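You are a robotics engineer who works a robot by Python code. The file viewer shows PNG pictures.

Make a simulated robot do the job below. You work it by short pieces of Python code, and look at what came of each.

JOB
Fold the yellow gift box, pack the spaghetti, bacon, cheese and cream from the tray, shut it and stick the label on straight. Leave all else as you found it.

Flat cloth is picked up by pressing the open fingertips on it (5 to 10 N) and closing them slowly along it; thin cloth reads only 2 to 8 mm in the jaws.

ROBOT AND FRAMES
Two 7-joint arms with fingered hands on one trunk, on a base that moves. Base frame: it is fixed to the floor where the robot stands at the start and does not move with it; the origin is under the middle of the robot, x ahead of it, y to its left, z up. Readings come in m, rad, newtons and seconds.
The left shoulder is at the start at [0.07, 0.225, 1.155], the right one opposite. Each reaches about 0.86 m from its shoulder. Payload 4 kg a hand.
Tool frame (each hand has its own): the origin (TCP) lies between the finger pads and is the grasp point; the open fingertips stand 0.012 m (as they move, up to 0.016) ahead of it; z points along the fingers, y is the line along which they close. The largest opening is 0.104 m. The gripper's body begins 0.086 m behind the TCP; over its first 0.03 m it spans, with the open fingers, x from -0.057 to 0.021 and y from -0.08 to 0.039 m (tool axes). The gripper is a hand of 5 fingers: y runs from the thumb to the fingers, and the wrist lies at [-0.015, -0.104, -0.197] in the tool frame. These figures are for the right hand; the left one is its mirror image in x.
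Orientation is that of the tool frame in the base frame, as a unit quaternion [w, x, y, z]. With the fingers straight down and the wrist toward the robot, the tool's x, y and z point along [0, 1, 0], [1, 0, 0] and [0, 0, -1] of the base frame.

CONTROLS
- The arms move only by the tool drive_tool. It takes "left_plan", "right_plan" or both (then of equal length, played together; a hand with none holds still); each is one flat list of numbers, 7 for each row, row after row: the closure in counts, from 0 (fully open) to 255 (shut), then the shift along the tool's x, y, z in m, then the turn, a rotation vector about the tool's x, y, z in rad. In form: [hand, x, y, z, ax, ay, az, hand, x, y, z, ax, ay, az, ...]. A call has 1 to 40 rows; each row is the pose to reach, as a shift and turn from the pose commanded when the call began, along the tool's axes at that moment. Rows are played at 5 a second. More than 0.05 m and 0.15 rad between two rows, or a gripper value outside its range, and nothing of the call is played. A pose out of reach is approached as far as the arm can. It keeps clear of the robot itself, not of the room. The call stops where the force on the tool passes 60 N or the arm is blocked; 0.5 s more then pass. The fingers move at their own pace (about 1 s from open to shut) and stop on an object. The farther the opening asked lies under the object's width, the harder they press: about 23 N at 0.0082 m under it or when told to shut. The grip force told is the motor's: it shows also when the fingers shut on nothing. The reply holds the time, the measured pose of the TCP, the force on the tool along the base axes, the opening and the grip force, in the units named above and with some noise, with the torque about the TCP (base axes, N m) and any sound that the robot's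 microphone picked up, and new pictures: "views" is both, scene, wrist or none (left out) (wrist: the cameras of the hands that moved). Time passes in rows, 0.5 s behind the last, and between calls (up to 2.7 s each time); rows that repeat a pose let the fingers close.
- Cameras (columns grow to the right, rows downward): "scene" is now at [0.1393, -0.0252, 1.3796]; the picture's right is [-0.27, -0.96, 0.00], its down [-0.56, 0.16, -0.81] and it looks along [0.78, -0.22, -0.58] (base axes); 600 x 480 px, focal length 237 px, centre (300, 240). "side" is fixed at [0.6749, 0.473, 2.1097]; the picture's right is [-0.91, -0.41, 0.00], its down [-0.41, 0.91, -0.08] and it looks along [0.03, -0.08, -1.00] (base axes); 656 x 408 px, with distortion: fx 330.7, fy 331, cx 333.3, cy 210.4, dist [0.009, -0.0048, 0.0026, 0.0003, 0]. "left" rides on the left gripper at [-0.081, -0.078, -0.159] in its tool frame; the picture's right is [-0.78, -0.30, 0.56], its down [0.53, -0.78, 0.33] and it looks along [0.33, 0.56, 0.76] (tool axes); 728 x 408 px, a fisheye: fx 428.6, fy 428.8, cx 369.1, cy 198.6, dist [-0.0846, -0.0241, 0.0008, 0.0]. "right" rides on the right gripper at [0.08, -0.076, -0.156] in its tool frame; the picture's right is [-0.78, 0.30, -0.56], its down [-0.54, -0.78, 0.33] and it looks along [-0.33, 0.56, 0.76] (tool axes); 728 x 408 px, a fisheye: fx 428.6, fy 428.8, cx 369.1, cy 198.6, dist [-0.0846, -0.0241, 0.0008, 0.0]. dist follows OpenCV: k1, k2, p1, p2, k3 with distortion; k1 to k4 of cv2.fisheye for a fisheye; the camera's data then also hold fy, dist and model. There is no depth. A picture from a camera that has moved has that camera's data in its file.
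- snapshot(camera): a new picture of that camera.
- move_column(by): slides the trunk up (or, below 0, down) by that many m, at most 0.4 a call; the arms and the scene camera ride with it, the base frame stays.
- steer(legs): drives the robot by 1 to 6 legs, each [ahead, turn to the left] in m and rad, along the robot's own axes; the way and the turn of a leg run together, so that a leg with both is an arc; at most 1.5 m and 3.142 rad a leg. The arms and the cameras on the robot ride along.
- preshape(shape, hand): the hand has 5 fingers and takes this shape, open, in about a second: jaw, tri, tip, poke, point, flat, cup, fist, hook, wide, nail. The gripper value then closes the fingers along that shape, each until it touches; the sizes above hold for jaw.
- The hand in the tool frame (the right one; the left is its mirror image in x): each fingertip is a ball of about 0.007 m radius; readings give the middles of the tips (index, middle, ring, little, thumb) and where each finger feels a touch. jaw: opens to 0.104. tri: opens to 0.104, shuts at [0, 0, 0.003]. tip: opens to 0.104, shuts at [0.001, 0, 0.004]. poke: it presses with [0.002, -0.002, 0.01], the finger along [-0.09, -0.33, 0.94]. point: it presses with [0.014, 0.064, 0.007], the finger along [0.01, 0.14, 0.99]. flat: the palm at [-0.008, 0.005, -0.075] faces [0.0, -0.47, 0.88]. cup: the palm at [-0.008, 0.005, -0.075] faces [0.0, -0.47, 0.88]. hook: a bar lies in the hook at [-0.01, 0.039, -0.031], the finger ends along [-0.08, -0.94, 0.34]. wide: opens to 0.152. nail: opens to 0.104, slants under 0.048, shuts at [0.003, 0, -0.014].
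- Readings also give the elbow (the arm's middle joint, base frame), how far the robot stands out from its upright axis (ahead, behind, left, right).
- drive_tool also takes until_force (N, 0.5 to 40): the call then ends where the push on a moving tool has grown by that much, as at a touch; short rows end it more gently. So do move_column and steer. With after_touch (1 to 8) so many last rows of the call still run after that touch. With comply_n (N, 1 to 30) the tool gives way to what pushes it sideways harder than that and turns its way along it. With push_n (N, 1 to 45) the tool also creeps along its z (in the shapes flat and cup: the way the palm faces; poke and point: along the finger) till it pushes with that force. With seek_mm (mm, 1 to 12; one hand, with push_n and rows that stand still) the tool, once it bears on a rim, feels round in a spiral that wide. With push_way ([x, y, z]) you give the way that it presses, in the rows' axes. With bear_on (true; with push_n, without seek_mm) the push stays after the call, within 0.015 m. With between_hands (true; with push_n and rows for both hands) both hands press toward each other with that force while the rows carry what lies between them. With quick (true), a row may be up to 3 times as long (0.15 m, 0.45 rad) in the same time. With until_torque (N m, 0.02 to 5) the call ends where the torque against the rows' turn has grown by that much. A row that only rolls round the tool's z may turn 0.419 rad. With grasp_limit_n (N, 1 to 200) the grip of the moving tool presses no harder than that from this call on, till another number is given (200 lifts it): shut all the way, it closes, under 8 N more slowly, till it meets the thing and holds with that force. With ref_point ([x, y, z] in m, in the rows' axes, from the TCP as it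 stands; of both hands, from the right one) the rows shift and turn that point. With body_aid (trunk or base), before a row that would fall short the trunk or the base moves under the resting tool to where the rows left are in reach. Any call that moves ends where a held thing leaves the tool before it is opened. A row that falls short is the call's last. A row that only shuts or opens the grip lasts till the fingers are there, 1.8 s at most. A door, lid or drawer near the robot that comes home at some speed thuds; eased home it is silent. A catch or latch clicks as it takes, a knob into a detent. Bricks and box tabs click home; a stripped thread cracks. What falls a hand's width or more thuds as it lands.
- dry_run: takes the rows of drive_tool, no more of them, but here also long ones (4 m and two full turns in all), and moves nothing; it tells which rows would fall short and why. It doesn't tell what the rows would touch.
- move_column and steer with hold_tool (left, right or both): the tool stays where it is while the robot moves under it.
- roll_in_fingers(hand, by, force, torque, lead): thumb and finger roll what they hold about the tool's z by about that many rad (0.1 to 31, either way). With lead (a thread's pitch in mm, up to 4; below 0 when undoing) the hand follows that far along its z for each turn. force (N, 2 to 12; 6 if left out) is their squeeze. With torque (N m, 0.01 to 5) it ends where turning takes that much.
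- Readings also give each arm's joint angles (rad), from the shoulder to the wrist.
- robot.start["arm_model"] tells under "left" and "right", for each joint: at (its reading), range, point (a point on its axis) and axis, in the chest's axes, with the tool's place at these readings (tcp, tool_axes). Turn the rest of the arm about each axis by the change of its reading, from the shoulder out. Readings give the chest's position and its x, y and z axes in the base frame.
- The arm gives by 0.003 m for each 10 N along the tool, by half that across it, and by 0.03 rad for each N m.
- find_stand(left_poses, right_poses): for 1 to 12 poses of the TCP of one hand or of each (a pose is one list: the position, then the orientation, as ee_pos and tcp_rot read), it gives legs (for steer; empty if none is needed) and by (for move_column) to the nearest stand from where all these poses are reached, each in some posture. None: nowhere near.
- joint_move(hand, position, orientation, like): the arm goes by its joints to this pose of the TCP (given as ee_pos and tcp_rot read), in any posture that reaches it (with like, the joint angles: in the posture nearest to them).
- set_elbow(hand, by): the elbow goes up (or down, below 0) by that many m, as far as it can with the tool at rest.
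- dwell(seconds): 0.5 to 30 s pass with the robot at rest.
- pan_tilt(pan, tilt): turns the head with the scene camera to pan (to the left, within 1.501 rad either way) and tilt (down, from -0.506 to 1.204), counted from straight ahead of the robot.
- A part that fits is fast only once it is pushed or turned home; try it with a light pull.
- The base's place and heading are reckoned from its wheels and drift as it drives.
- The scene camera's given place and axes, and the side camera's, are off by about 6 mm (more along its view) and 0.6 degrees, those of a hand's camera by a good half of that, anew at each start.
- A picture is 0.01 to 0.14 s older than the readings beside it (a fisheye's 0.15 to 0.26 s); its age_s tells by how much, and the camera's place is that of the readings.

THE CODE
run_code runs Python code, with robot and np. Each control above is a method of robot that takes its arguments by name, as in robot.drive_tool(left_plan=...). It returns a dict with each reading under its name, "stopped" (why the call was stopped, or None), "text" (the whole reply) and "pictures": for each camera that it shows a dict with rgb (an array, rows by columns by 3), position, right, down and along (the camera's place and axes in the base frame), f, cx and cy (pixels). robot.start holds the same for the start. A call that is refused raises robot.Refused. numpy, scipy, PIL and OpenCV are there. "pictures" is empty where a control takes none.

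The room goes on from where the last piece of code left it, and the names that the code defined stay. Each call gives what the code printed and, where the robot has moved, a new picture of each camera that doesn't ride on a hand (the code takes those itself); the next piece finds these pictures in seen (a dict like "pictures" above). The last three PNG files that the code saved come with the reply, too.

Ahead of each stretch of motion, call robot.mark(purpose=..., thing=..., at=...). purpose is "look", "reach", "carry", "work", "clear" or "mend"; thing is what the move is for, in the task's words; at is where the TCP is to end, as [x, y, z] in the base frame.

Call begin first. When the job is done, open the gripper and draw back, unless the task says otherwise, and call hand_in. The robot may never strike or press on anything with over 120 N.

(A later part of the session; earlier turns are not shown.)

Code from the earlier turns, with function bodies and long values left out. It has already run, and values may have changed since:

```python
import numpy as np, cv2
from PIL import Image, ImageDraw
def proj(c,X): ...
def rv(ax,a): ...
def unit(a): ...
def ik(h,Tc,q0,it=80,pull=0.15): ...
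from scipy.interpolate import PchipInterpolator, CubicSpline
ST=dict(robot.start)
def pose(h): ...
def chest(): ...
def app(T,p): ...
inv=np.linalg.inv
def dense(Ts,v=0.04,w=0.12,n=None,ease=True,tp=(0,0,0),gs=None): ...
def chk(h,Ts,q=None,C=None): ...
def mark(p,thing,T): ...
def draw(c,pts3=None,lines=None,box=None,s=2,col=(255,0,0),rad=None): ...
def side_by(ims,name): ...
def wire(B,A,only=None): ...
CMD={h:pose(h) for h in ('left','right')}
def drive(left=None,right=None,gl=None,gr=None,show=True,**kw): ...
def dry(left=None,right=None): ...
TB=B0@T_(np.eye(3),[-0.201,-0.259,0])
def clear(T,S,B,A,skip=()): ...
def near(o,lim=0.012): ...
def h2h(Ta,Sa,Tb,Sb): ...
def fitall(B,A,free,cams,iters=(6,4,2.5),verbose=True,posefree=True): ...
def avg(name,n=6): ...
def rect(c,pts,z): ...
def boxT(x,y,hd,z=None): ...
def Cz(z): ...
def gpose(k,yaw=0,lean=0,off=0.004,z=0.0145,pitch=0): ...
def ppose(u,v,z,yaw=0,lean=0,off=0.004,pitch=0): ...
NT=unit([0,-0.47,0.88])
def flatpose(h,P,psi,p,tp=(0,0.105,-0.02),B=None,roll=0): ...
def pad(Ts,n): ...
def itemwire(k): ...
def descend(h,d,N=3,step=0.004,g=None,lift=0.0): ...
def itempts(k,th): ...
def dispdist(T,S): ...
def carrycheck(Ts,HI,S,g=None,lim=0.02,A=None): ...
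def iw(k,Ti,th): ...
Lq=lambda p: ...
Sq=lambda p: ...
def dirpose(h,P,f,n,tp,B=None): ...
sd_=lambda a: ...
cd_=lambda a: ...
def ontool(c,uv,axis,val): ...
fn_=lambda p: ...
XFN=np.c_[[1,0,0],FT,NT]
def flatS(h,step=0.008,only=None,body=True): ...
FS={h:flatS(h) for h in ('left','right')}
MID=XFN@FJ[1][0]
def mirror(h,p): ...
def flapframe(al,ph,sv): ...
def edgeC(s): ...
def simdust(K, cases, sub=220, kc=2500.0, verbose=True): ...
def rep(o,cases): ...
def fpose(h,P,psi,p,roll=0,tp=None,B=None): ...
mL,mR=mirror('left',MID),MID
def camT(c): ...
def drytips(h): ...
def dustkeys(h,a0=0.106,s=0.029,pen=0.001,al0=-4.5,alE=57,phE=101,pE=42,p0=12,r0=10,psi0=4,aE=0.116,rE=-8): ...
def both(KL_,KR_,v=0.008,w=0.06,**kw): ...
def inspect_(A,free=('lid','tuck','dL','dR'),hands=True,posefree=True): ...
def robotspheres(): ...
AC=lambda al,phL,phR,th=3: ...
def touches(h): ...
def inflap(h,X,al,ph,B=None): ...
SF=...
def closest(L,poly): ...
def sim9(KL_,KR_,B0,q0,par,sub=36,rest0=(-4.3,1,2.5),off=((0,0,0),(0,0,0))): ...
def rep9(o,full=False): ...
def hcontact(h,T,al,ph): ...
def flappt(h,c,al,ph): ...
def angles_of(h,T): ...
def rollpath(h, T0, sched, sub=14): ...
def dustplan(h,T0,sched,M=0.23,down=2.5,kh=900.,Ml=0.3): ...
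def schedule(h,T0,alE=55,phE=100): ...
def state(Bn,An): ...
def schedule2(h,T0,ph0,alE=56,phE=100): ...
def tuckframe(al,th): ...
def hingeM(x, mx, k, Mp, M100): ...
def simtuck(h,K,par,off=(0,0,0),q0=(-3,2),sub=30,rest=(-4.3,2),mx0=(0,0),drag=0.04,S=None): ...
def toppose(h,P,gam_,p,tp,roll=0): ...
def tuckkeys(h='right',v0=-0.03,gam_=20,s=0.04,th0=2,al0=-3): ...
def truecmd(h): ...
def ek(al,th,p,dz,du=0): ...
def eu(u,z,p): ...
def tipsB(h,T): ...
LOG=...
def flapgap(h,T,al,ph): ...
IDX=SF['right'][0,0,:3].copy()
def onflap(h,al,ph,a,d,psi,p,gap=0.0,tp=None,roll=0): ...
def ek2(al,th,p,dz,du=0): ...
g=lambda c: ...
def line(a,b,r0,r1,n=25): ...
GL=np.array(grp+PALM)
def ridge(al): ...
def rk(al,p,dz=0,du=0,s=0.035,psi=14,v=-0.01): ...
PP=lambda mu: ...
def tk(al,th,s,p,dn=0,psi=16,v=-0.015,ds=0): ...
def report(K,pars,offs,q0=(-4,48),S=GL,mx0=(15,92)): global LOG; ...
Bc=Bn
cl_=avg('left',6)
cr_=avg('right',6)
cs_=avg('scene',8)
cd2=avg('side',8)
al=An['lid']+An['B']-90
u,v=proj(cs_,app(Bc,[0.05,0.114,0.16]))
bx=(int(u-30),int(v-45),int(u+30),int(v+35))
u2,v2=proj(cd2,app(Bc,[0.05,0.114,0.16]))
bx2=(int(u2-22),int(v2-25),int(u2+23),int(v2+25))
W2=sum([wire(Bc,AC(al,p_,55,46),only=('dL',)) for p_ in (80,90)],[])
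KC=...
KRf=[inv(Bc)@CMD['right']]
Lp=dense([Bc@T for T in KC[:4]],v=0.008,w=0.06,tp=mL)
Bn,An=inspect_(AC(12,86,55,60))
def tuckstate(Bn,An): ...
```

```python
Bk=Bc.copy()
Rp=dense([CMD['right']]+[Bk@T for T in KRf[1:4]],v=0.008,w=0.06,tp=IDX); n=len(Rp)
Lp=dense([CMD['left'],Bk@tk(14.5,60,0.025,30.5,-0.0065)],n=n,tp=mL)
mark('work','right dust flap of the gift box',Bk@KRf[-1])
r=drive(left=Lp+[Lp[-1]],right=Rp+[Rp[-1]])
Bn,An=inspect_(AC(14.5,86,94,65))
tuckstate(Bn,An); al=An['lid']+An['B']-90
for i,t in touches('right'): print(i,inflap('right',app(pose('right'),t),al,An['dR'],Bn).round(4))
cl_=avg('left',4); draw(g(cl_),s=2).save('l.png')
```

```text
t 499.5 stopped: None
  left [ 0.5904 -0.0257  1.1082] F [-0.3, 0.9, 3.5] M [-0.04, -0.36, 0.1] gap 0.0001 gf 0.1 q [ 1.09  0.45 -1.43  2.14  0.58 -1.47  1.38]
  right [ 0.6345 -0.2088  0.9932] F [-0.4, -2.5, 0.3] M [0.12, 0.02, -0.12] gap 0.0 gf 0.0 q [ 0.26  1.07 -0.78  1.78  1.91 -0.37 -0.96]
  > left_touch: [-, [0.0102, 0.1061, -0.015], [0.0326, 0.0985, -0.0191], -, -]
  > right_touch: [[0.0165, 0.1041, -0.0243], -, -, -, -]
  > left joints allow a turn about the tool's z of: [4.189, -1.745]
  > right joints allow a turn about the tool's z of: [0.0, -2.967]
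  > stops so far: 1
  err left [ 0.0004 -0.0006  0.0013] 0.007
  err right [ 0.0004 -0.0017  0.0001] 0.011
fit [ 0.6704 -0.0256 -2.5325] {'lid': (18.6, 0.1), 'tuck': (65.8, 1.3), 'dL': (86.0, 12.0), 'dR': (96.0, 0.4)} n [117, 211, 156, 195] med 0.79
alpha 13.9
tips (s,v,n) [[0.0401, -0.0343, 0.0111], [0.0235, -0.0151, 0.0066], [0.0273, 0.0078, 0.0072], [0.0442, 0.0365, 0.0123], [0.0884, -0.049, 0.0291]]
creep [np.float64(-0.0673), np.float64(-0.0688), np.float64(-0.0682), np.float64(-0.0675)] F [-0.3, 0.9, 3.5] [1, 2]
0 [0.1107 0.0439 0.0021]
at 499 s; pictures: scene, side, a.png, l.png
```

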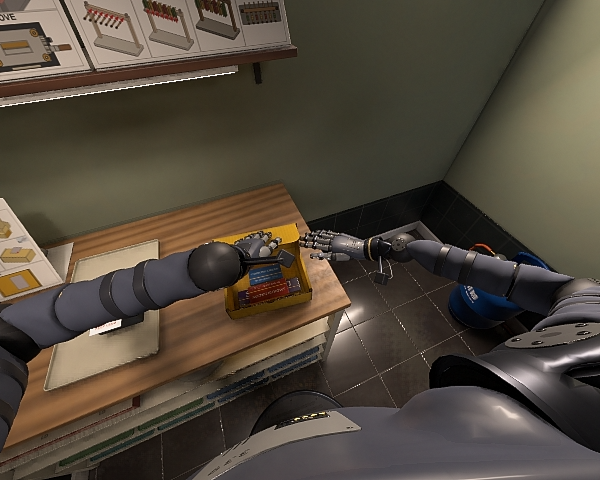

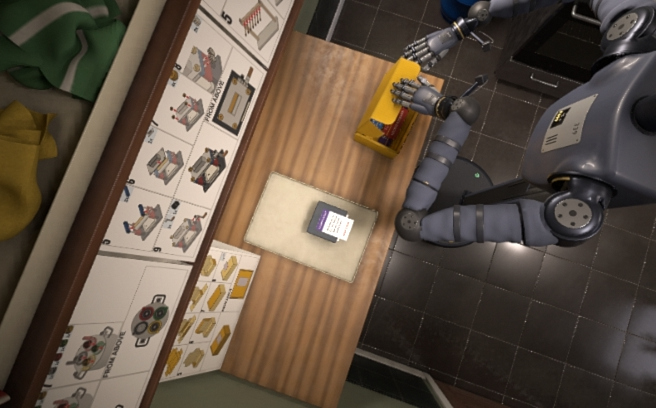

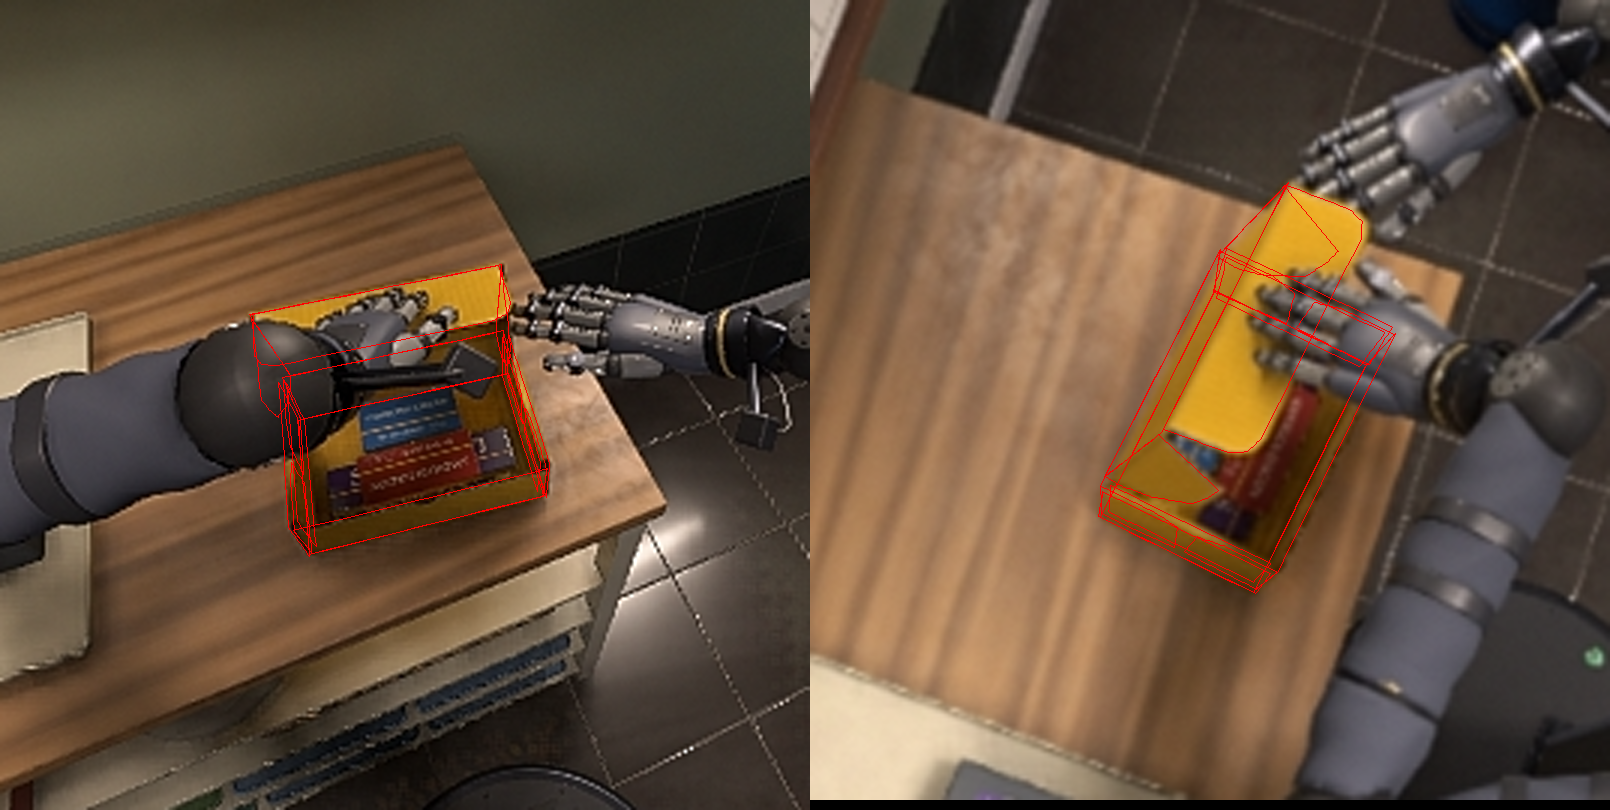

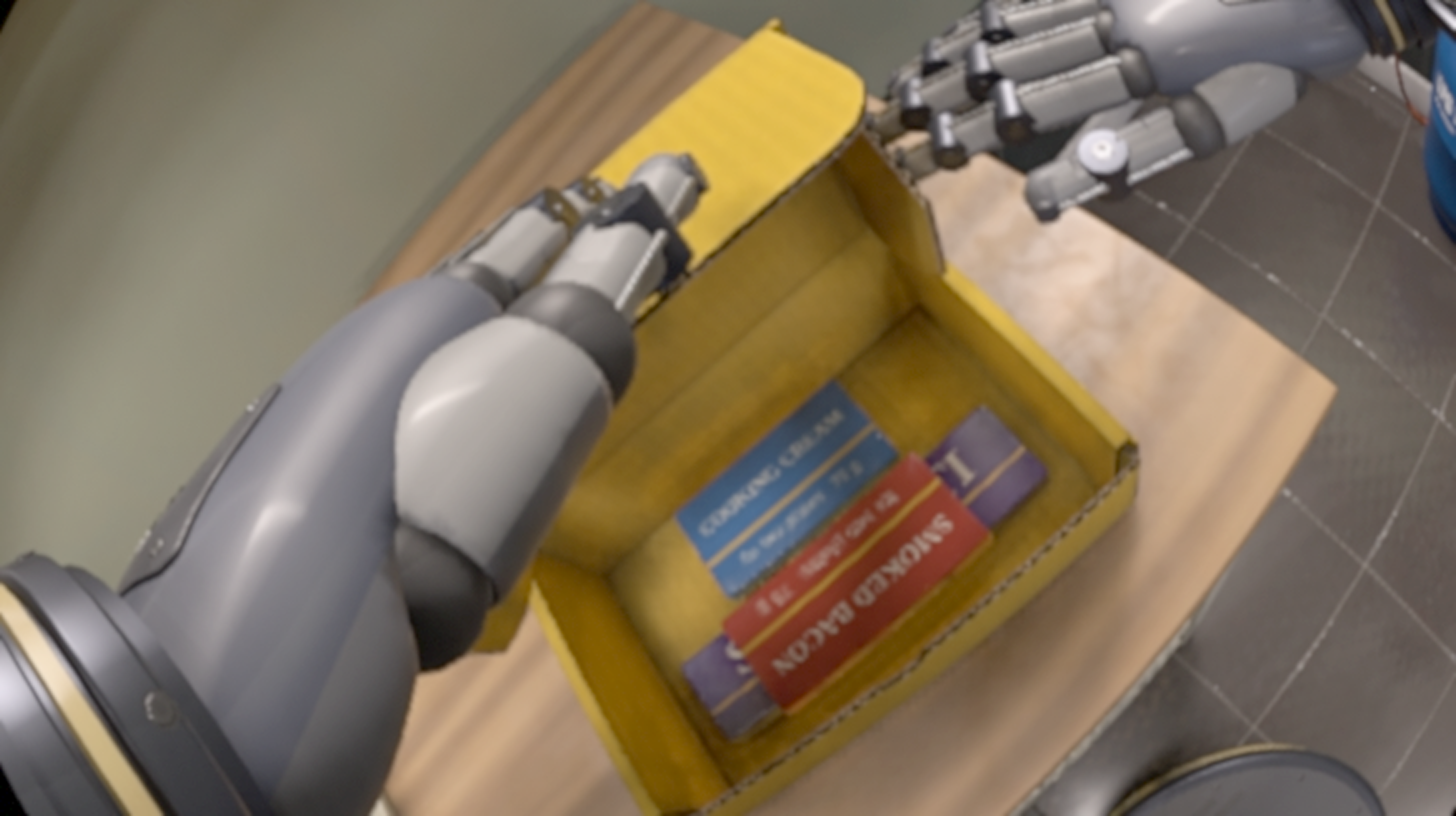

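```python
def LK(al):
    A_=[14.5,23,34,44,53]; I=lambda v:float(PchipInterpolator(A_,v)(al))
    return tk(al,I([60,63,60,56,55]),I([.025,.025,.026,.027,.028]),I([30.5,28,26,24,22]),I([-.0065,-.007,-.007,-.006,-.006]))
def RK(al):
    A_=[14.5,23,34,44,53]; I=lambda v:float(PchipInterpolator(A_,v)(al))
    return onflap('right',al+0.5,I([96,97,97,96,95]),0.11,I([.047,.046,.045,.044,.043]),52,8,-0.001)[0]
als=[15.5,17.5,20,22.5,25,27.5,30,32.5,34.5,35.5,35.5]
Lp=[Bk@LK(a) for a in als]; Rp=[Bk@RK(a) for a in als]
mark('work','lid of the gift box',Bk@KC[-1])
r=drive(left=Lp,right=Rp)
Bn,An=inspect_(AC(35,88,96,62))
tuckstate(Bn,An); al=An['lid']+An['B']-90
for i,t in touches('right'): print(i,inflap('right',app(pose('right'),t),al,An['dR'],Bn).round(4))
cl_=avg('left',4); cr_=avg('right',4); draw(g(cl_),s=2).save('l.png'); draw(g(cr_),s=2).save('r.png')
```

```text
t 502.2 stopped: None
  left [ 0.5366 -0.0225  1.0655] F [-0.7, 0.2, 3.8] M [-0.04, -0.39, 0.04] gap 0.0001 gf 0.1 q [ 0.95  0.46 -1.58  2.27  0.26 -1.52  1.49]
  right [ 0.6064 -0.2058  0.961 ] F [-0.9, -1.6, -0.1] M [0.1, -0.03, -0.03] gap 0.096 gf 0.1 q [ 0.13  1.04 -0.74  1.78  1.96 -0.34 -1.1 ]
  > left_touch: [-, [0.0104, 0.1056, -0.0139], -, -, -]
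  > right_touch: [[0.0167, 0.1022, -0.0236], -, -, -, -]
  > left joints allow a turn about the tool's z of: [1.222, -1.396]
  > right joints allow a turn about the tool's z of: [0.0, -2.967]
  > stops so far: 1
  err left [-0.0003  0.0007  0.001 ] 0.015
  err right [-0.0007 -0.0002 -0.0004] 0.005
fit [ 0.6709 -0.0266 -2.6192] {'lid': (40.5, 0.1), 'tuck': (66.3, 1.0), 'dL': (85.9, 0.9), 'dR': (97.6, 5.2)} n [268, 246, 173, 115] med 0.82
alpha 35.8
tips (s,v,n) [[0.0376, -0.0323, 0.0169], [0.0254, -0.014, 0.0063], [0.0276, 0.0107, 0.0083], [0.0413, 0.0382, 0.0191], [0.0785, -0.0472, 0.0484]]
creep [np.float64(-0.0671), np.float64(-0.0661), np.float64(-0.0667), np.float64(-0.0673)] F [-0.7, 0.2, 3.8] [1]
0 [0.1095 0.0441 0.0012]
at 502 s; pictures: scene, side, a.png, l.png, r.png
```

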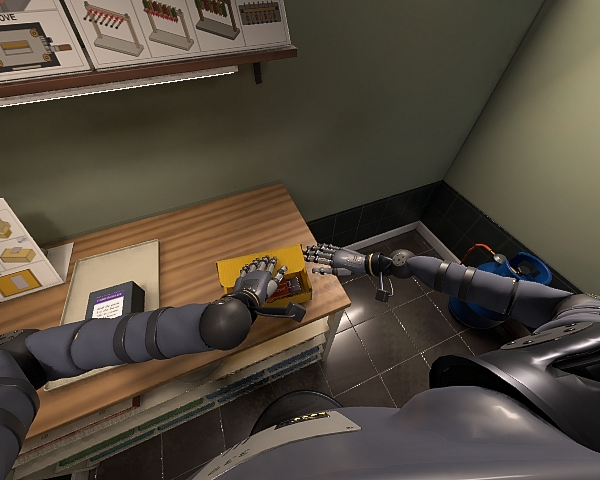

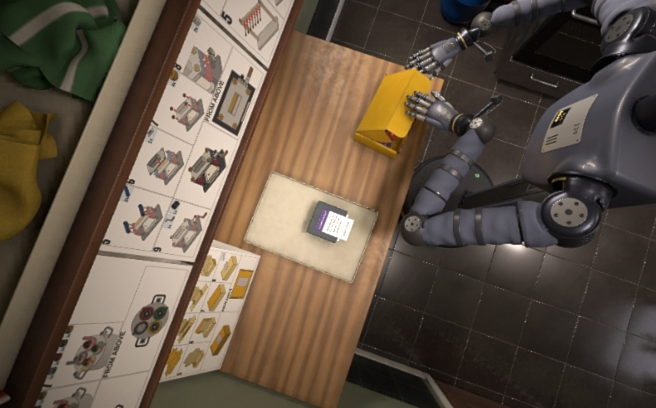

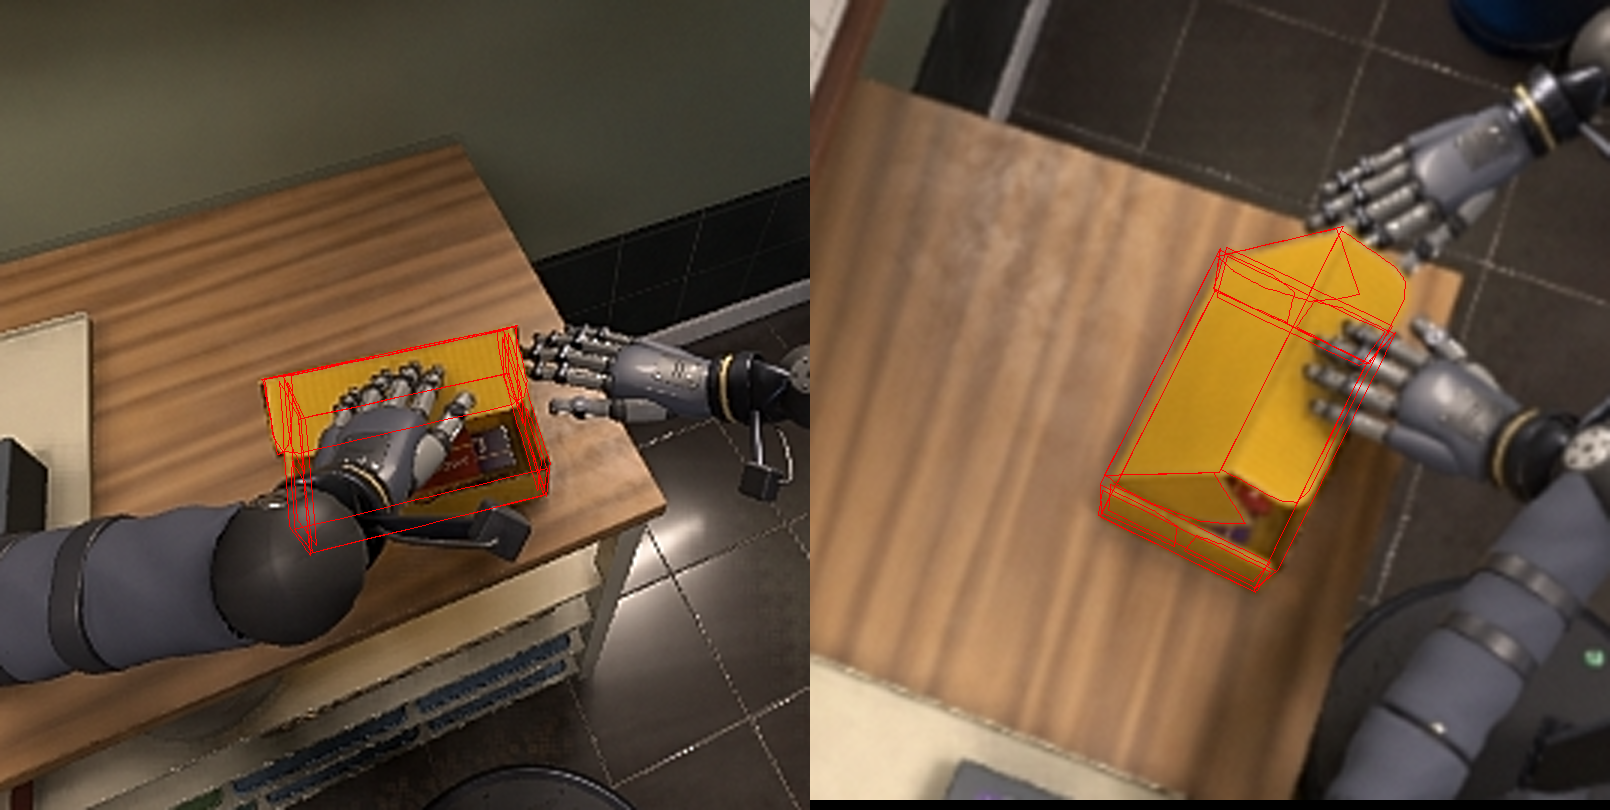

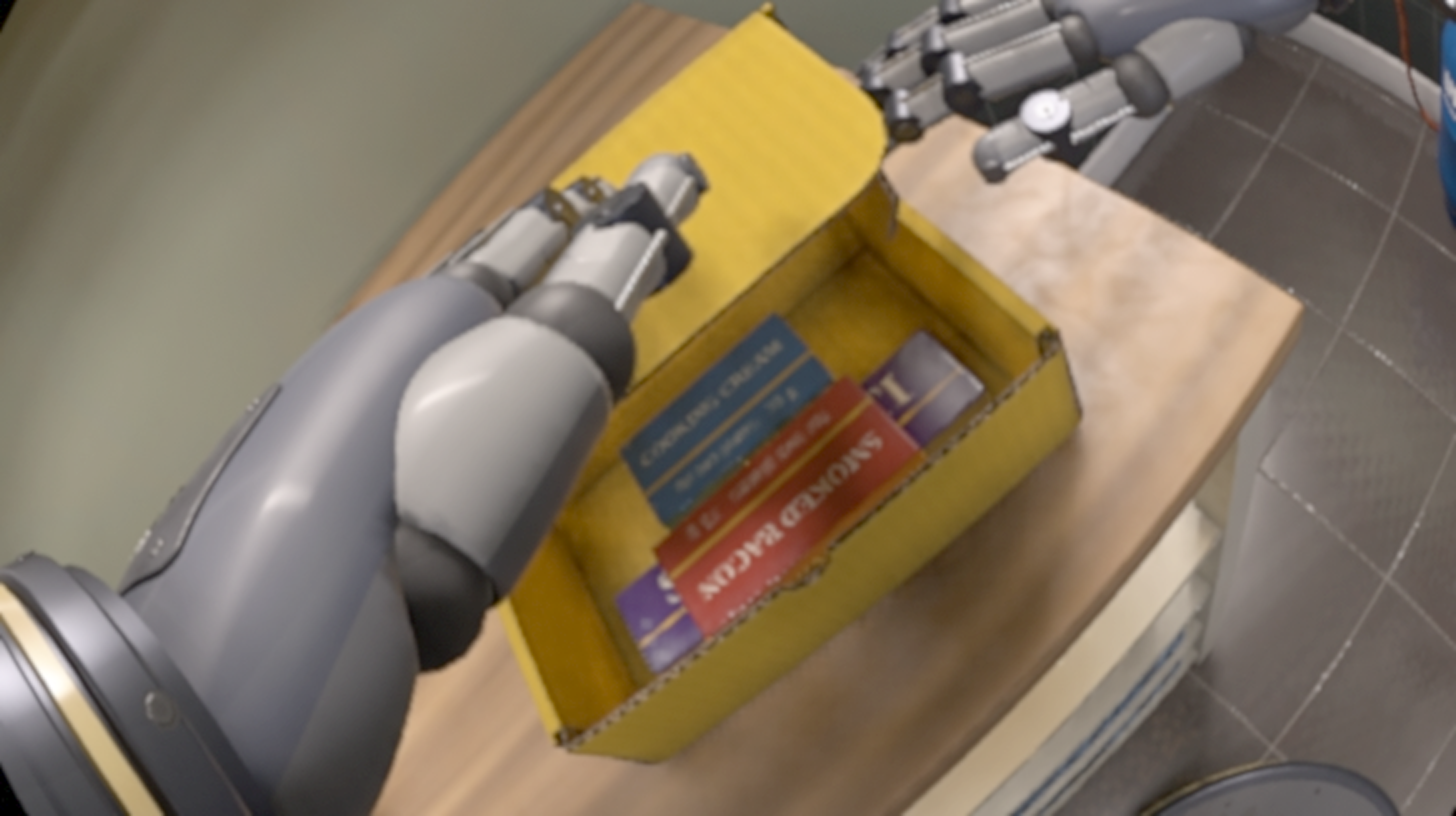

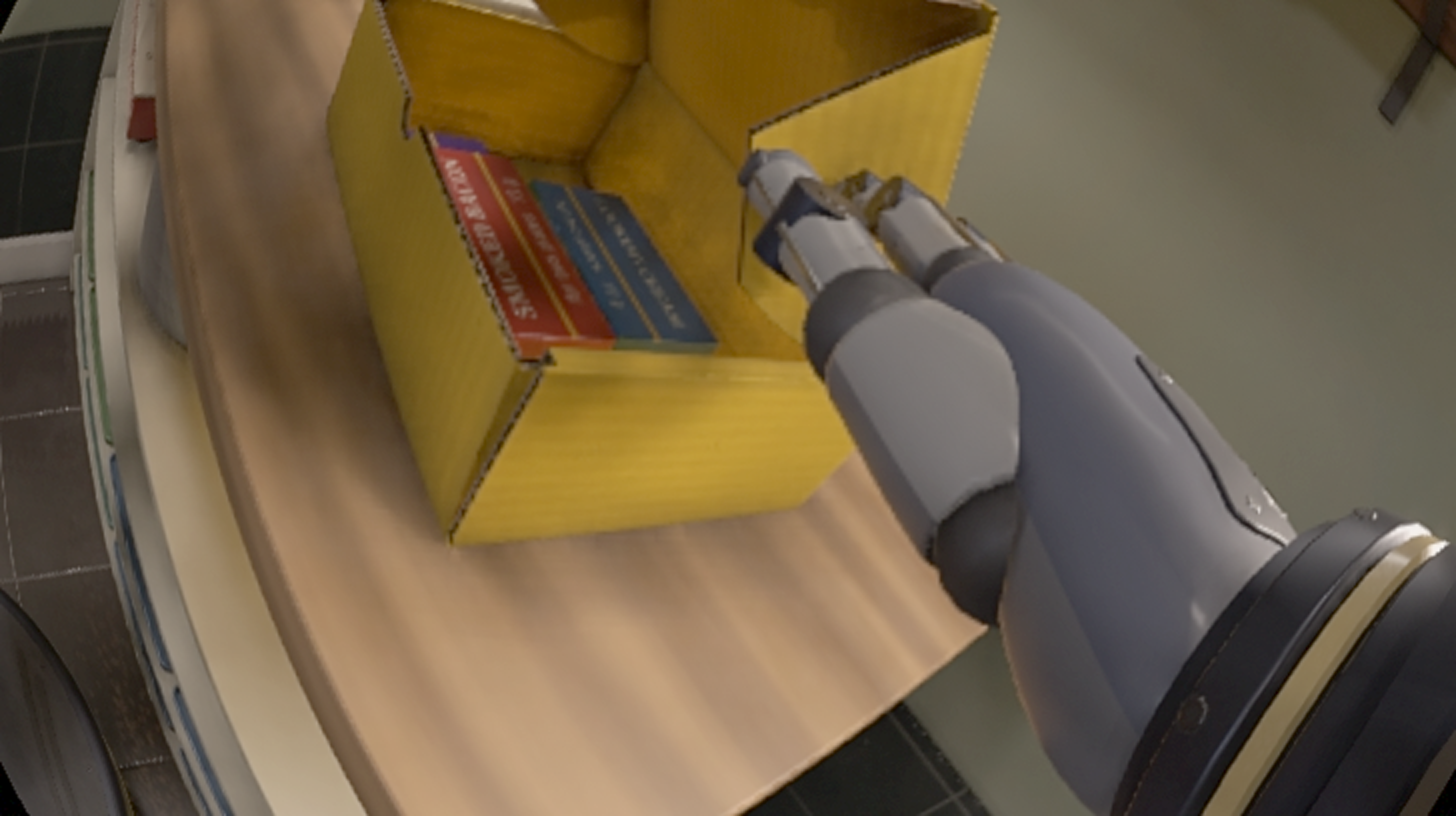

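```python
Bc=Bn
cr_=avg('right',8); cd2=avg('side',8)
g2=lambda c,p=0.45:{**c,'rgb':np.clip((c['rgb']/255.)**p*255,0,255).astype(np.uint8)}
bx=(220,0,350,60)
a1=draw(g2(cr_),box=bx,s=10); a2=draw(g2(cr_),lines=wire(Bc,An,only=('dL','iL','oL')),box=bx,s=10)
im=Image.new('RGB',(a1.size[0],a1.size[1]*2)); im.paste(a1,(0,0)); im.paste(a2,(0,a1.size[1])); im.save('r.png')
print([ (j['range']) for j in robot.start['arm_model']['left']['joints']] if 'joints' in robot.start['arm_model']['left'] else robot.start['arm_model']['left'].keys())
```

```text
dict_keys(['at', 'range', 'point', 'axis', 'slides', 'tcp', 'tool_axes'])
at 502 s; pictures: r.png
```

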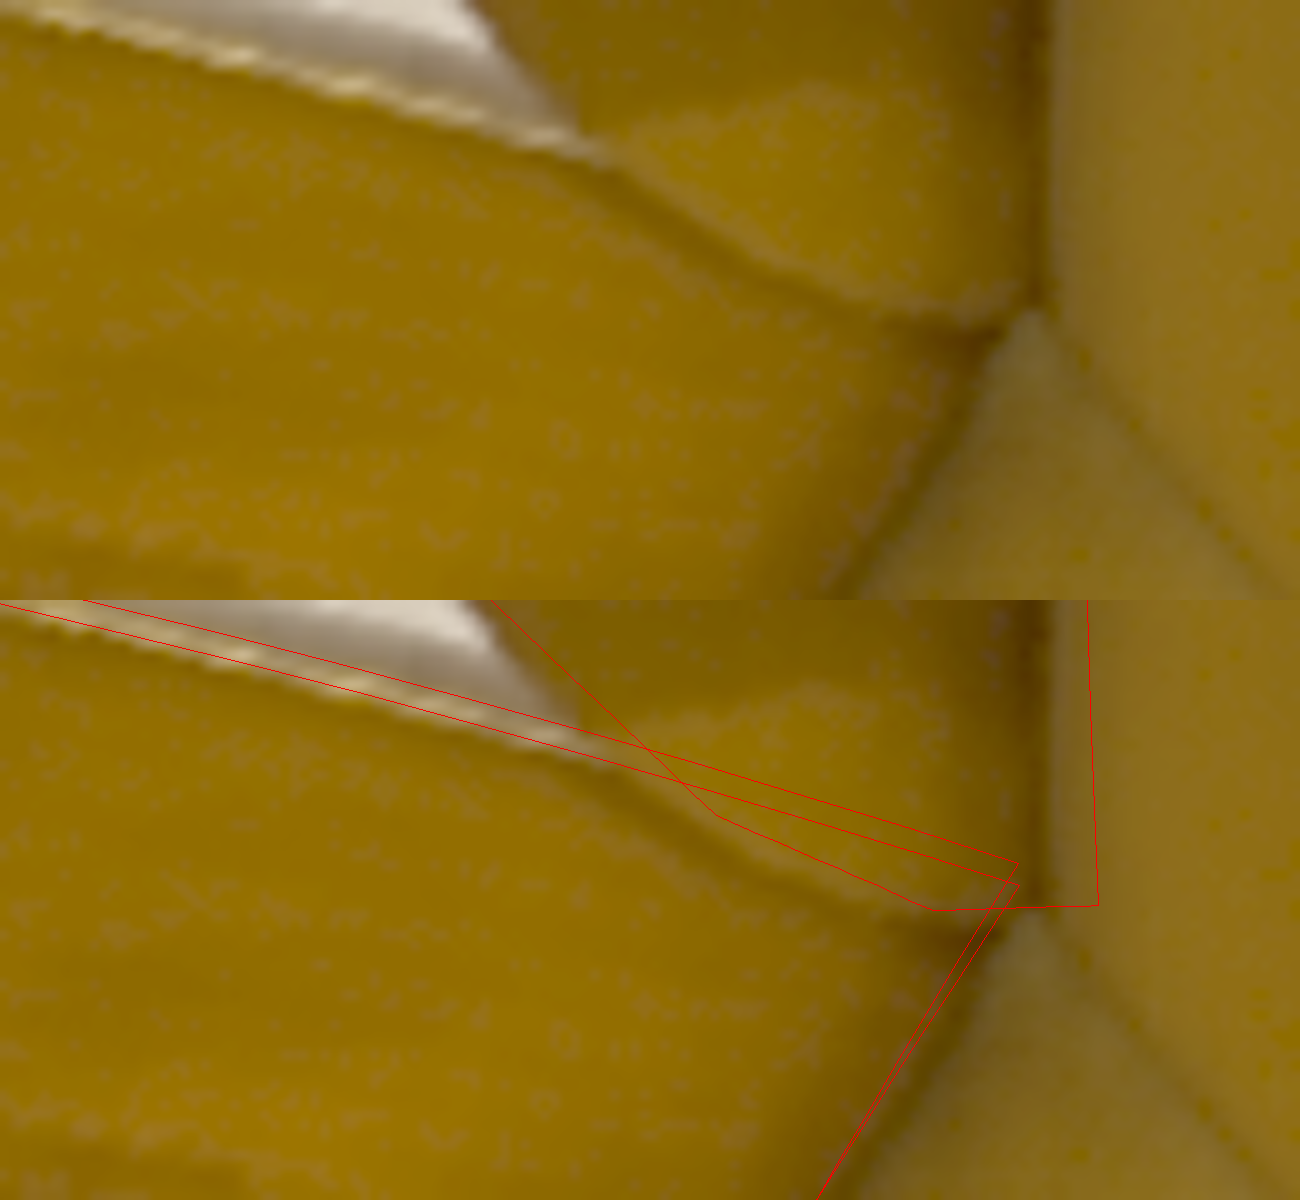

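```python
print(np.array(robot.start['arm_model']['left']['range']).round(2).tolist())
print('table corners in box frame',app(inv(Bc)@TB,np.array([[0,0,0],[0.65,0,0],[0,1.3,0]])).round(3))
A55=AC(56,88,88,60); qR=np.array(ST['right_joint angles'])
def bs(psi,beta,roll,P):
    f=np.array([cd_(beta)*cd_(psi),cd_(beta)*sd_(psi),-sd_(beta)]); n=np.array([-1.,0,0]); n=unit(n-f*(n@f)); n=rv(f,np.radians(roll))@n
    return dirpose('right',P,f,n,MID,np.eye(4))
for psi,beta,roll in [(90,20,0),(90,35,0),(95,30,0),(85,30,0),(90,30,-15),(90,30,15),(90,45,0)]:
    T=bs(psi,beta,roll,[0.098,-0.045,0.040]); q,e,m=ik('right',inv(chest())@Bc@T,qR,80,0.05)
    print(psi,beta,roll,'n',(T[:3,:3]@NT).round(2),'q',q.round(2),'e %.4f m %.2f'%(e,m),near(clear(Bc@T,FS['right'],Bc,A55),0.012)); print('    ',tipsB('right',T).round(3).tolist())
```

```text
[[-1.15, 2.97], [-0.4, 2.57], [-2.57, 2.57], [0.03, 2.51], [-2.86, 2.86], [-2.01, 2.01], [-3.0, 3.0]]
table corners in box frame [[-0.128 -0.247  0.   ]
 [ 0.517 -0.165  0.   ]
 [-0.292  1.043  0.   ]]
90 20 0 n [-1.  0. -0.] q [ 0.9   0.3  -0.98  0.33  2.09 -1.75 -0.45] e 0.0621 m 0.26 table:3(31) B:3(0) floor:10(31) lid:11(0)
     [[0.098, -0.048, 0.064], [0.098, -0.045, 0.04], [0.098, -0.061, 0.021], [0.098, -0.093, 0.01], [0.098, -0.081, 0.106]]
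90 35 0 n [-1.  0. -0.] q [ 1.05  0.13 -1.08  0.03  1.95 -1.72 -0.45] e 0.0308 m 0.00 B:3(0) lid:10(2)
     [[0.098, -0.042, 0.064], [0.098, -0.045, 0.04], [0.098, -0.066, 0.026], [0.098, -0.099, 0.023], [0.098, -0.062, 0.113]]
95 30 0 n [-1.   -0.07  0.04] q [ 1.05  0.15 -1.08  0.03  1.98 -1.81 -0.49] e 0.0575 m 0.00 B:4(0) lid:11(0) table:12(31)
     [[0.099, -0.044, 0.064], [0.098, -0.045, 0.04], [0.098, -0.064, 0.024], [0.1, -0.098, 0.019], [0.102, -0.068, 0.111]]
85 30 0 n [-1.    0.07 -0.04] q [ 1.01  0.16 -1.01  0.03  1.98 -1.69 -0.51] e 0.0244 m 0.00 B:2(0) lid:8(2) eBR:9(28) dR:10(19) oR:10(35) table:12(31)
     [[0.097, -0.044, 0.064], [0.098, -0.045, 0.04], [0.097, -0.064, 0.024], [0.095, -0.098, 0.019], [0.093, -0.068, 0.111]]
90 30 -15 n [-0.97 -0.13 -0.22] q [ 0.96  0.3  -1.06  0.4   1.94 -1.61 -0.56] e 0.0297 m 0.36 B:-2(0) lid:4(2)
     [[0.092, -0.044, 0.064], [0.098, -0.045, 0.04], [0.104, -0.064, 0.025], [0.109, -0.097, 0.02], [0.085, -0.07, 0.109]]
90 30 15 n [-0.97  0.13  0.22] q [ 1.01  0.16 -1.03  0.03  2.06 -1.79 -0.26] e 0.0454 m 0.00 B:-5(31) eBR:4(34) oR:5(34) iR:8(33) floor:10(31)
     [[0.104, -0.044, 0.064], [0.098, -0.045, 0.04], [0.092, -0.064, 0.025], [0.086, -0.097, 0.02], [0.111, -0.07, 0.11]]
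90 45 0 n [-1. -0.  0.] q [ 1.03  0.22 -1.08  0.33  1.82 -1.63 -0.18] e 0.0115 m 0.30 B:3(0) lid:9(2)
     [[0.098, -0.037, 0.063], [0.098, -0.045, 0.04], [0.098, -0.068, 0.03], [0.098, -0.101, 0.033], [0.098, -0.05, 0.115]]
at 502 s; pictures: none, as the robot has not moved
```

```python
def bs2(psi,beta,sup,P,tp=None):
    f=np.array([cd_(beta)*cd_(psi),cd_(beta)*sd_(psi),-sd_(beta)]); n=np.array([0,0,-1.]); n=unit(n-f*(n@f)); n=rv(f,np.radians(sup))@n
    return dirpose('right',P,f,n,IDX if tp is None else tp,np.eye(4))
SR=np.vstack([SF['right'][:,::4].reshape(-1,4),FS['right'][52:]])
res=[]
for psi in (60,70,80,90):
    for beta in (30,45,60):
        for sup in (0,25,50):
            T=bs2(psi,beta,sup,[0.0968,-0.05,0.064]); q,e,m=ik('right',inv(chest())@Bc@T,qR,60,0.05)
            c=clear(Bc@T,SR,Bc,A55); c2={k:v for k,v in c.items() if k!='B'}; k=min(c2,key=lambda k:c2[k][0])
            if e<0.002 and min(c2[k][0],c['B'][0]+0.003)>0.001: print(psi,beta,sup,'n',(T[:3,:3]@NT).round(2),'q',q.round(2),'m %.2f'%m,near(c,0.01))
```

```text
60 60 25 n [-0.76 -0.47 -0.45] q [ 1.03  0.45 -1.27  1.11  1.33 -1.36 -0.03] m 0.65 lid:1(3) B:1(3)
60 60 50 n [-0.94 -0.1  -0.32] q [ 0.99  0.48 -1.21  1.09  1.49 -1.35  0.27] m 0.66 B:2(0) lid:3(3)
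70 45 50 n [-0.88 -0.17 -0.45] q [ 0.92  0.5  -1.15  0.96  1.67 -1.26 -0.2 ] m 0.75 B:2(0) lid:2(4)
70 60 25 n [-0.67 -0.59 -0.45] q [ 1.07  0.4  -1.3   0.99  1.37 -1.38 -0.26] m 0.62 lid:2(3) B:2(3)
70 60 50 n [-0.91 -0.26 -0.32] q [ 1.04  0.41 -1.24  0.94  1.53 -1.41  0.03] m 0.59 B:2(0) lid:4(3)
80 30 50 n [-0.81 -0.18 -0.56] q [ 0.94  0.31 -1.01  0.44  1.82 -1.41 -0.82] m 0.41 B:2(0) lid:2(52)
80 45 50 n [-0.83 -0.31 -0.45] q [ 1.    0.38 -1.17  0.71  1.69 -1.39 -0.46] m 0.62 B:2(0) lid:4(3)
80 60 25 n [-0.55 -0.7  -0.45] q [ 1.11  0.33 -1.32  0.85  1.39 -1.41 -0.49] m 0.60 B:2(0) lid:2(3)
80 60 50 n [-0.85 -0.42 -0.32] q [ 1.09  0.32 -1.28  0.76  1.54 -1.48 -0.21] m 0.53 B:2(0) lid:4(3)
90 45 50 n [-0.77 -0.45 -0.45] q [ 1.13  0.1  -1.16  0.12  1.64 -1.52 -0.88] m 0.09 B:2(0) lid:5(3)
90 60 25 n [-0.42 -0.78 -0.45] q [ 1.14  0.25 -1.33  0.69  1.4  -1.44 -0.74] m 0.57 B:2(0) lid:3(3)
90 60 50 n [-0.77 -0.56 -0.32] q [ 1.14  0.2  -1.29  0.5   1.52 -1.54 -0.49] m 0.47 B:2(0) lid:5(3)
at 502 s; pictures: none, as the robot has not moved
```

```python
PP=lambda mu:(mu,np.array([0.95,1.0]),np.array([0.38,0.38]),np.array([0.22,0.22]),1100.)
Tn=inv(Bc)@CMD['left']; vL=app(Tn,mL)[1]; print(vL)
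def tk(al,th,s,p,dn=0,psi=16,v=None,ds=0):
    O,es,ev_,eo=tuckframe(al,th); return toppose('left',O+es*(s+ds)+eo*(0.0085+dn)+[0,vL if v is None else v,0],psi,p,MID)
KD=[Tn,tk(45,58,0.031,23,-0.005),tk(55,56,0.039,21,-0.004)]
KE=[tk(56,70,0.040,20,-0.004),tk(57,85,0.042,20,-0.005),tk(58,99,0.044,20,-0.006),tk(65,99,0.045,20,-0.006),tk(72,98,0.046,20,-0.006)]
def report2(K,pars,offs,q0,mx0,dh0):
    for par in pars:
        for off in offs:
            global LOG; LOG=[]
            o,Fm=simtuck3('left',K,par,q0=q0,off=off,sub=25,mx0=mx0,drag=0.03,S=GL,dh0=dh0)
            print('mu',par[0],'off',off,'Fm %.1f'%Fm,' '.join('(%.0f,%.0f|%.1f,%.1f|%d s%.0f)'%(q[0],q[1],F[0],F[2],i,c[0]*1000) for q,F,i,c in o))
report2([Tn]+KD+KE,[PP(0.5),PP(0.8),PP(0.35)],[(0,0,0),(0,0,0.003)],(35.8,65),(40,98),(0,0,0.004))
for T in KD[1:]+KE: print(app(T,mL).round(3))
r=dry(left=[Bc@T for T in KD[1:]+KE])
chk('left',[Bc@T for T in KD[1:]+KE])
```

```text
-0.015441496922626023
mu 0.5 off (0, 0, 0) Fm 6.6 (36,65|0.7,-3.5|1 s23) (47,58|-0.4,-2.0|1 s27) (56,58|-0.1,-1.8|1 s38) (58,67|1.5,-2.4|1 s36) (60,81|3.4,-3.0|1 s34) (62,96|5.6,-3.5|1 s33) (70,96|5.7,-2.6|1 s32) (77,94|5.9,-1.7|1 s32)
mu 0.5 off (0, 0, 0.003) Fm 6.1 (36,60|-0.0,-2.7|1 s23) (45,58|-0.5,-2.0|1 s30) (54,58|-0.1,-1.8|1 s40) (56,68|1.3,-2.4|1 s38) (58,81|3.1,-3.0|1 s37) (60,96|5.0,-3.5|1 s35) (68,96|5.3,-2.7|1 s35) (75,95|5.5,-1.9|1 s34)
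mu 0.8 off (0, 0, 0) Fm 6.9 (36,65|0.7,-3.5|1 s23) (47,55|-0.8,-1.7|1 s25) (56,55|-0.5,-1.6|1 s35) (59,65|1.3,-2.3|1 s34) (61,79|3.5,-3.0|1 s32) (63,94|5.9,-3.6|1 s30) (70,95|6.0,-2.7|1 s30) (78,93|6.2,-1.7|1 s29)
mu 0.8 off (0, 0, 0.003) Fm 6.5 (36,60|-0.0,-2.7|1 s23) (46,56|-0.9,-1.7|1 s28) (55,56|-0.5,-1.6|1 s38) (57,65|1.2,-2.3|1 s36) (59,79|3.2,-3.0|1 s34) (61,94|5.4,-3.6|1 s33) (69,95|5.6,-2.7|1 s32) (76,94|5.8,-1.9|1 s31)
mu 0.35 off (0, 0, 0) Fm 6.3 (36,65|0.7,-3.5|1 s23) (46,59|-0.2,-2.2|1 s28) (55,60|0.2,-1.9|1 s40) (57,69|1.5,-2.5|1 s38) (59,82|3.3,-3.0|1 s37) (61,97|5.3,-3.5|1 s35) (69,97|5.4,-2.6|1 s35) (76,95|5.6,-1.8|1 s34)
mu 0.35 off (0, 0, 0.003) Fm 5.7 (36,60|-0.0,-2.7|1 s23) (44,60|-0.2,-2.2|1 s32) (53,62|0.2,-2.0|1 s43) (55,71|1.4,-2.4|1 s42) (57,83|2.9,-2.9|1 s40) (59,97|4.6,-3.4|1 s39) (66,98|4.8,-2.6|1 s38) (74,97|5.1,-1.9|1 s38)
[-0.055 -0.015  0.189]
[-0.08  -0.015  0.162]
[-0.079 -0.015  0.149]
[-0.074 -0.015  0.136]
[-0.066 -0.015  0.125]
[-0.071 -0.015  0.105]
[-0.073 -0.015  0.085]
dry: every row is in reach
left fingertips at the last pose, as now bent (base frame): [[0.58, -0.056, 0.97], [0.596, -0.038, 0.964], [0.595, -0.013, 0.965], [0.58, 0.015, 0.972], [0.531, -0.068, 0.989]]
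margins 0.23 0.25 0.29 0.33 0.38 0.42 0.48 q [ 0.46  0.48 -1.56  2.03 -0.3  -1.27  1.41]
at 502 s; pictures: scene, side
```

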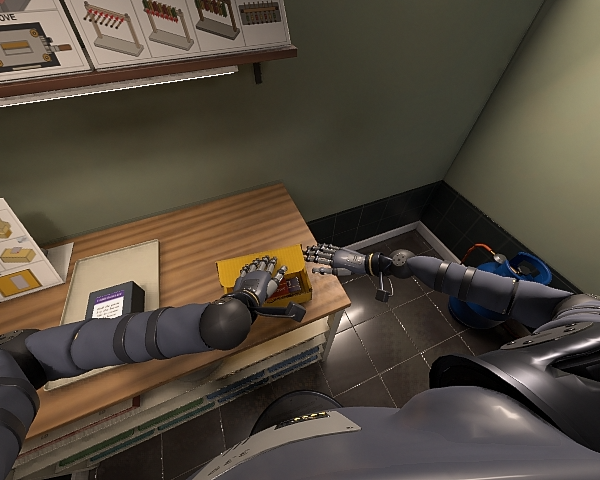

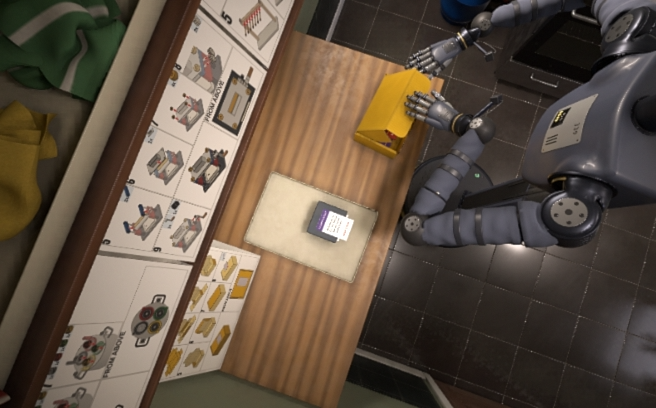

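```python
def LK2(al):
    A_=[35.5,45,54]; I=lambda v:float(PchipInterpolator(A_,v)(al))
    return tk(al,I([59.5,58,58]),I([.026,.033,.046]),I([25.7,23,21]),I([-.007,-.005,-.004]))
als=[36.5,38.5,41,43.5,46,48.5,51,53,54,54]
Lp=[Bc@LK2(a) for a in als]; Rp=[Bk@RK(min(a+0.7,53)) for a in als]
print(Lp[0][:3,3]-CMD['left'][:3,3],Rp[0][:3,3]-CMD['right'][:3,3])
r=drive(left=Lp,right=Rp)
Bn,An=inspect_(AC(55,88,94,60))
tuckstate(Bn,An); al=An['lid']+An['B']-90
for i,t in touches('right'): print(i,inflap('right',app(pose('right'),t),al,An['dR'],Bn).round(4))
cl_=avg('left',4); cr_=avg('right',4); draw(g(cl_),s=2).save('l.png'); draw(g(cr_),s=2).save('r.png')
```

```text
[-0.0037  0.0012 -0.0024] [-0.0017 -0.0001 -0.0029]
t 504.7 stopped: None
  left [ 0.4838 -0.0197  1.0074] F [-1.2, -0.5, 2.6] M [-0.03, -0.24, -0.06] gap 0.0001 gf 0.0 q [ 0.8   0.45 -1.79  2.27 -0.1  -1.54  1.6 ]
  right [ 0.5946 -0.2069  0.9303] F [-1.1, -1.7, -0.5] M [0.05, 0.02, -0.02] gap 0.096 gf 0.1 q [ 0.04  0.97 -0.67  1.71  2.   -0.37 -1.24]
  > left_touch: [-, [0.0118, 0.1062, -0.0123], -, -, -]
  > right_touch: [[0.0152, 0.1024, -0.0232], -, -, -, -]
  > left joints allow a turn about the tool's z of: [3.316, -1.047]
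  > right joints allow a turn about the tool's z of: [0.175, -2.967]
  > stops so far: 1
  err left [-0.0001 -0.     -0.0004] 0.006
  err right [ 0.0004 -0.      0.0007] 0.003
fit [ 0.6688 -0.0264 -2.8369] {'lid': (58.3, 0.1), 'tuck': (61.1, 0.9), 'dL': (84.8, 0.8), 'dR': (101.9, 4.9)} n [213, 247, 103, 90] med 1.21
alpha 53.6
tips (s,v,n) [[0.0573, -0.0336, 0.0168], [0.0481, -0.0157, 0.0028], [0.0484, 0.0091, 0.0067], [0.0599, 0.0369, 0.0195], [0.0934, -0.0483, 0.0539]]
creep [np.float64(-0.0672), np.float64(-0.0639), np.float64(-0.0665), np.float64(-0.0673)] F [-1.2, -0.5, 2.6] [1]
0 [0.1054 0.0378 0.0056]
at 505 s; pictures: scene, side, a.png, l.png, r.png
```

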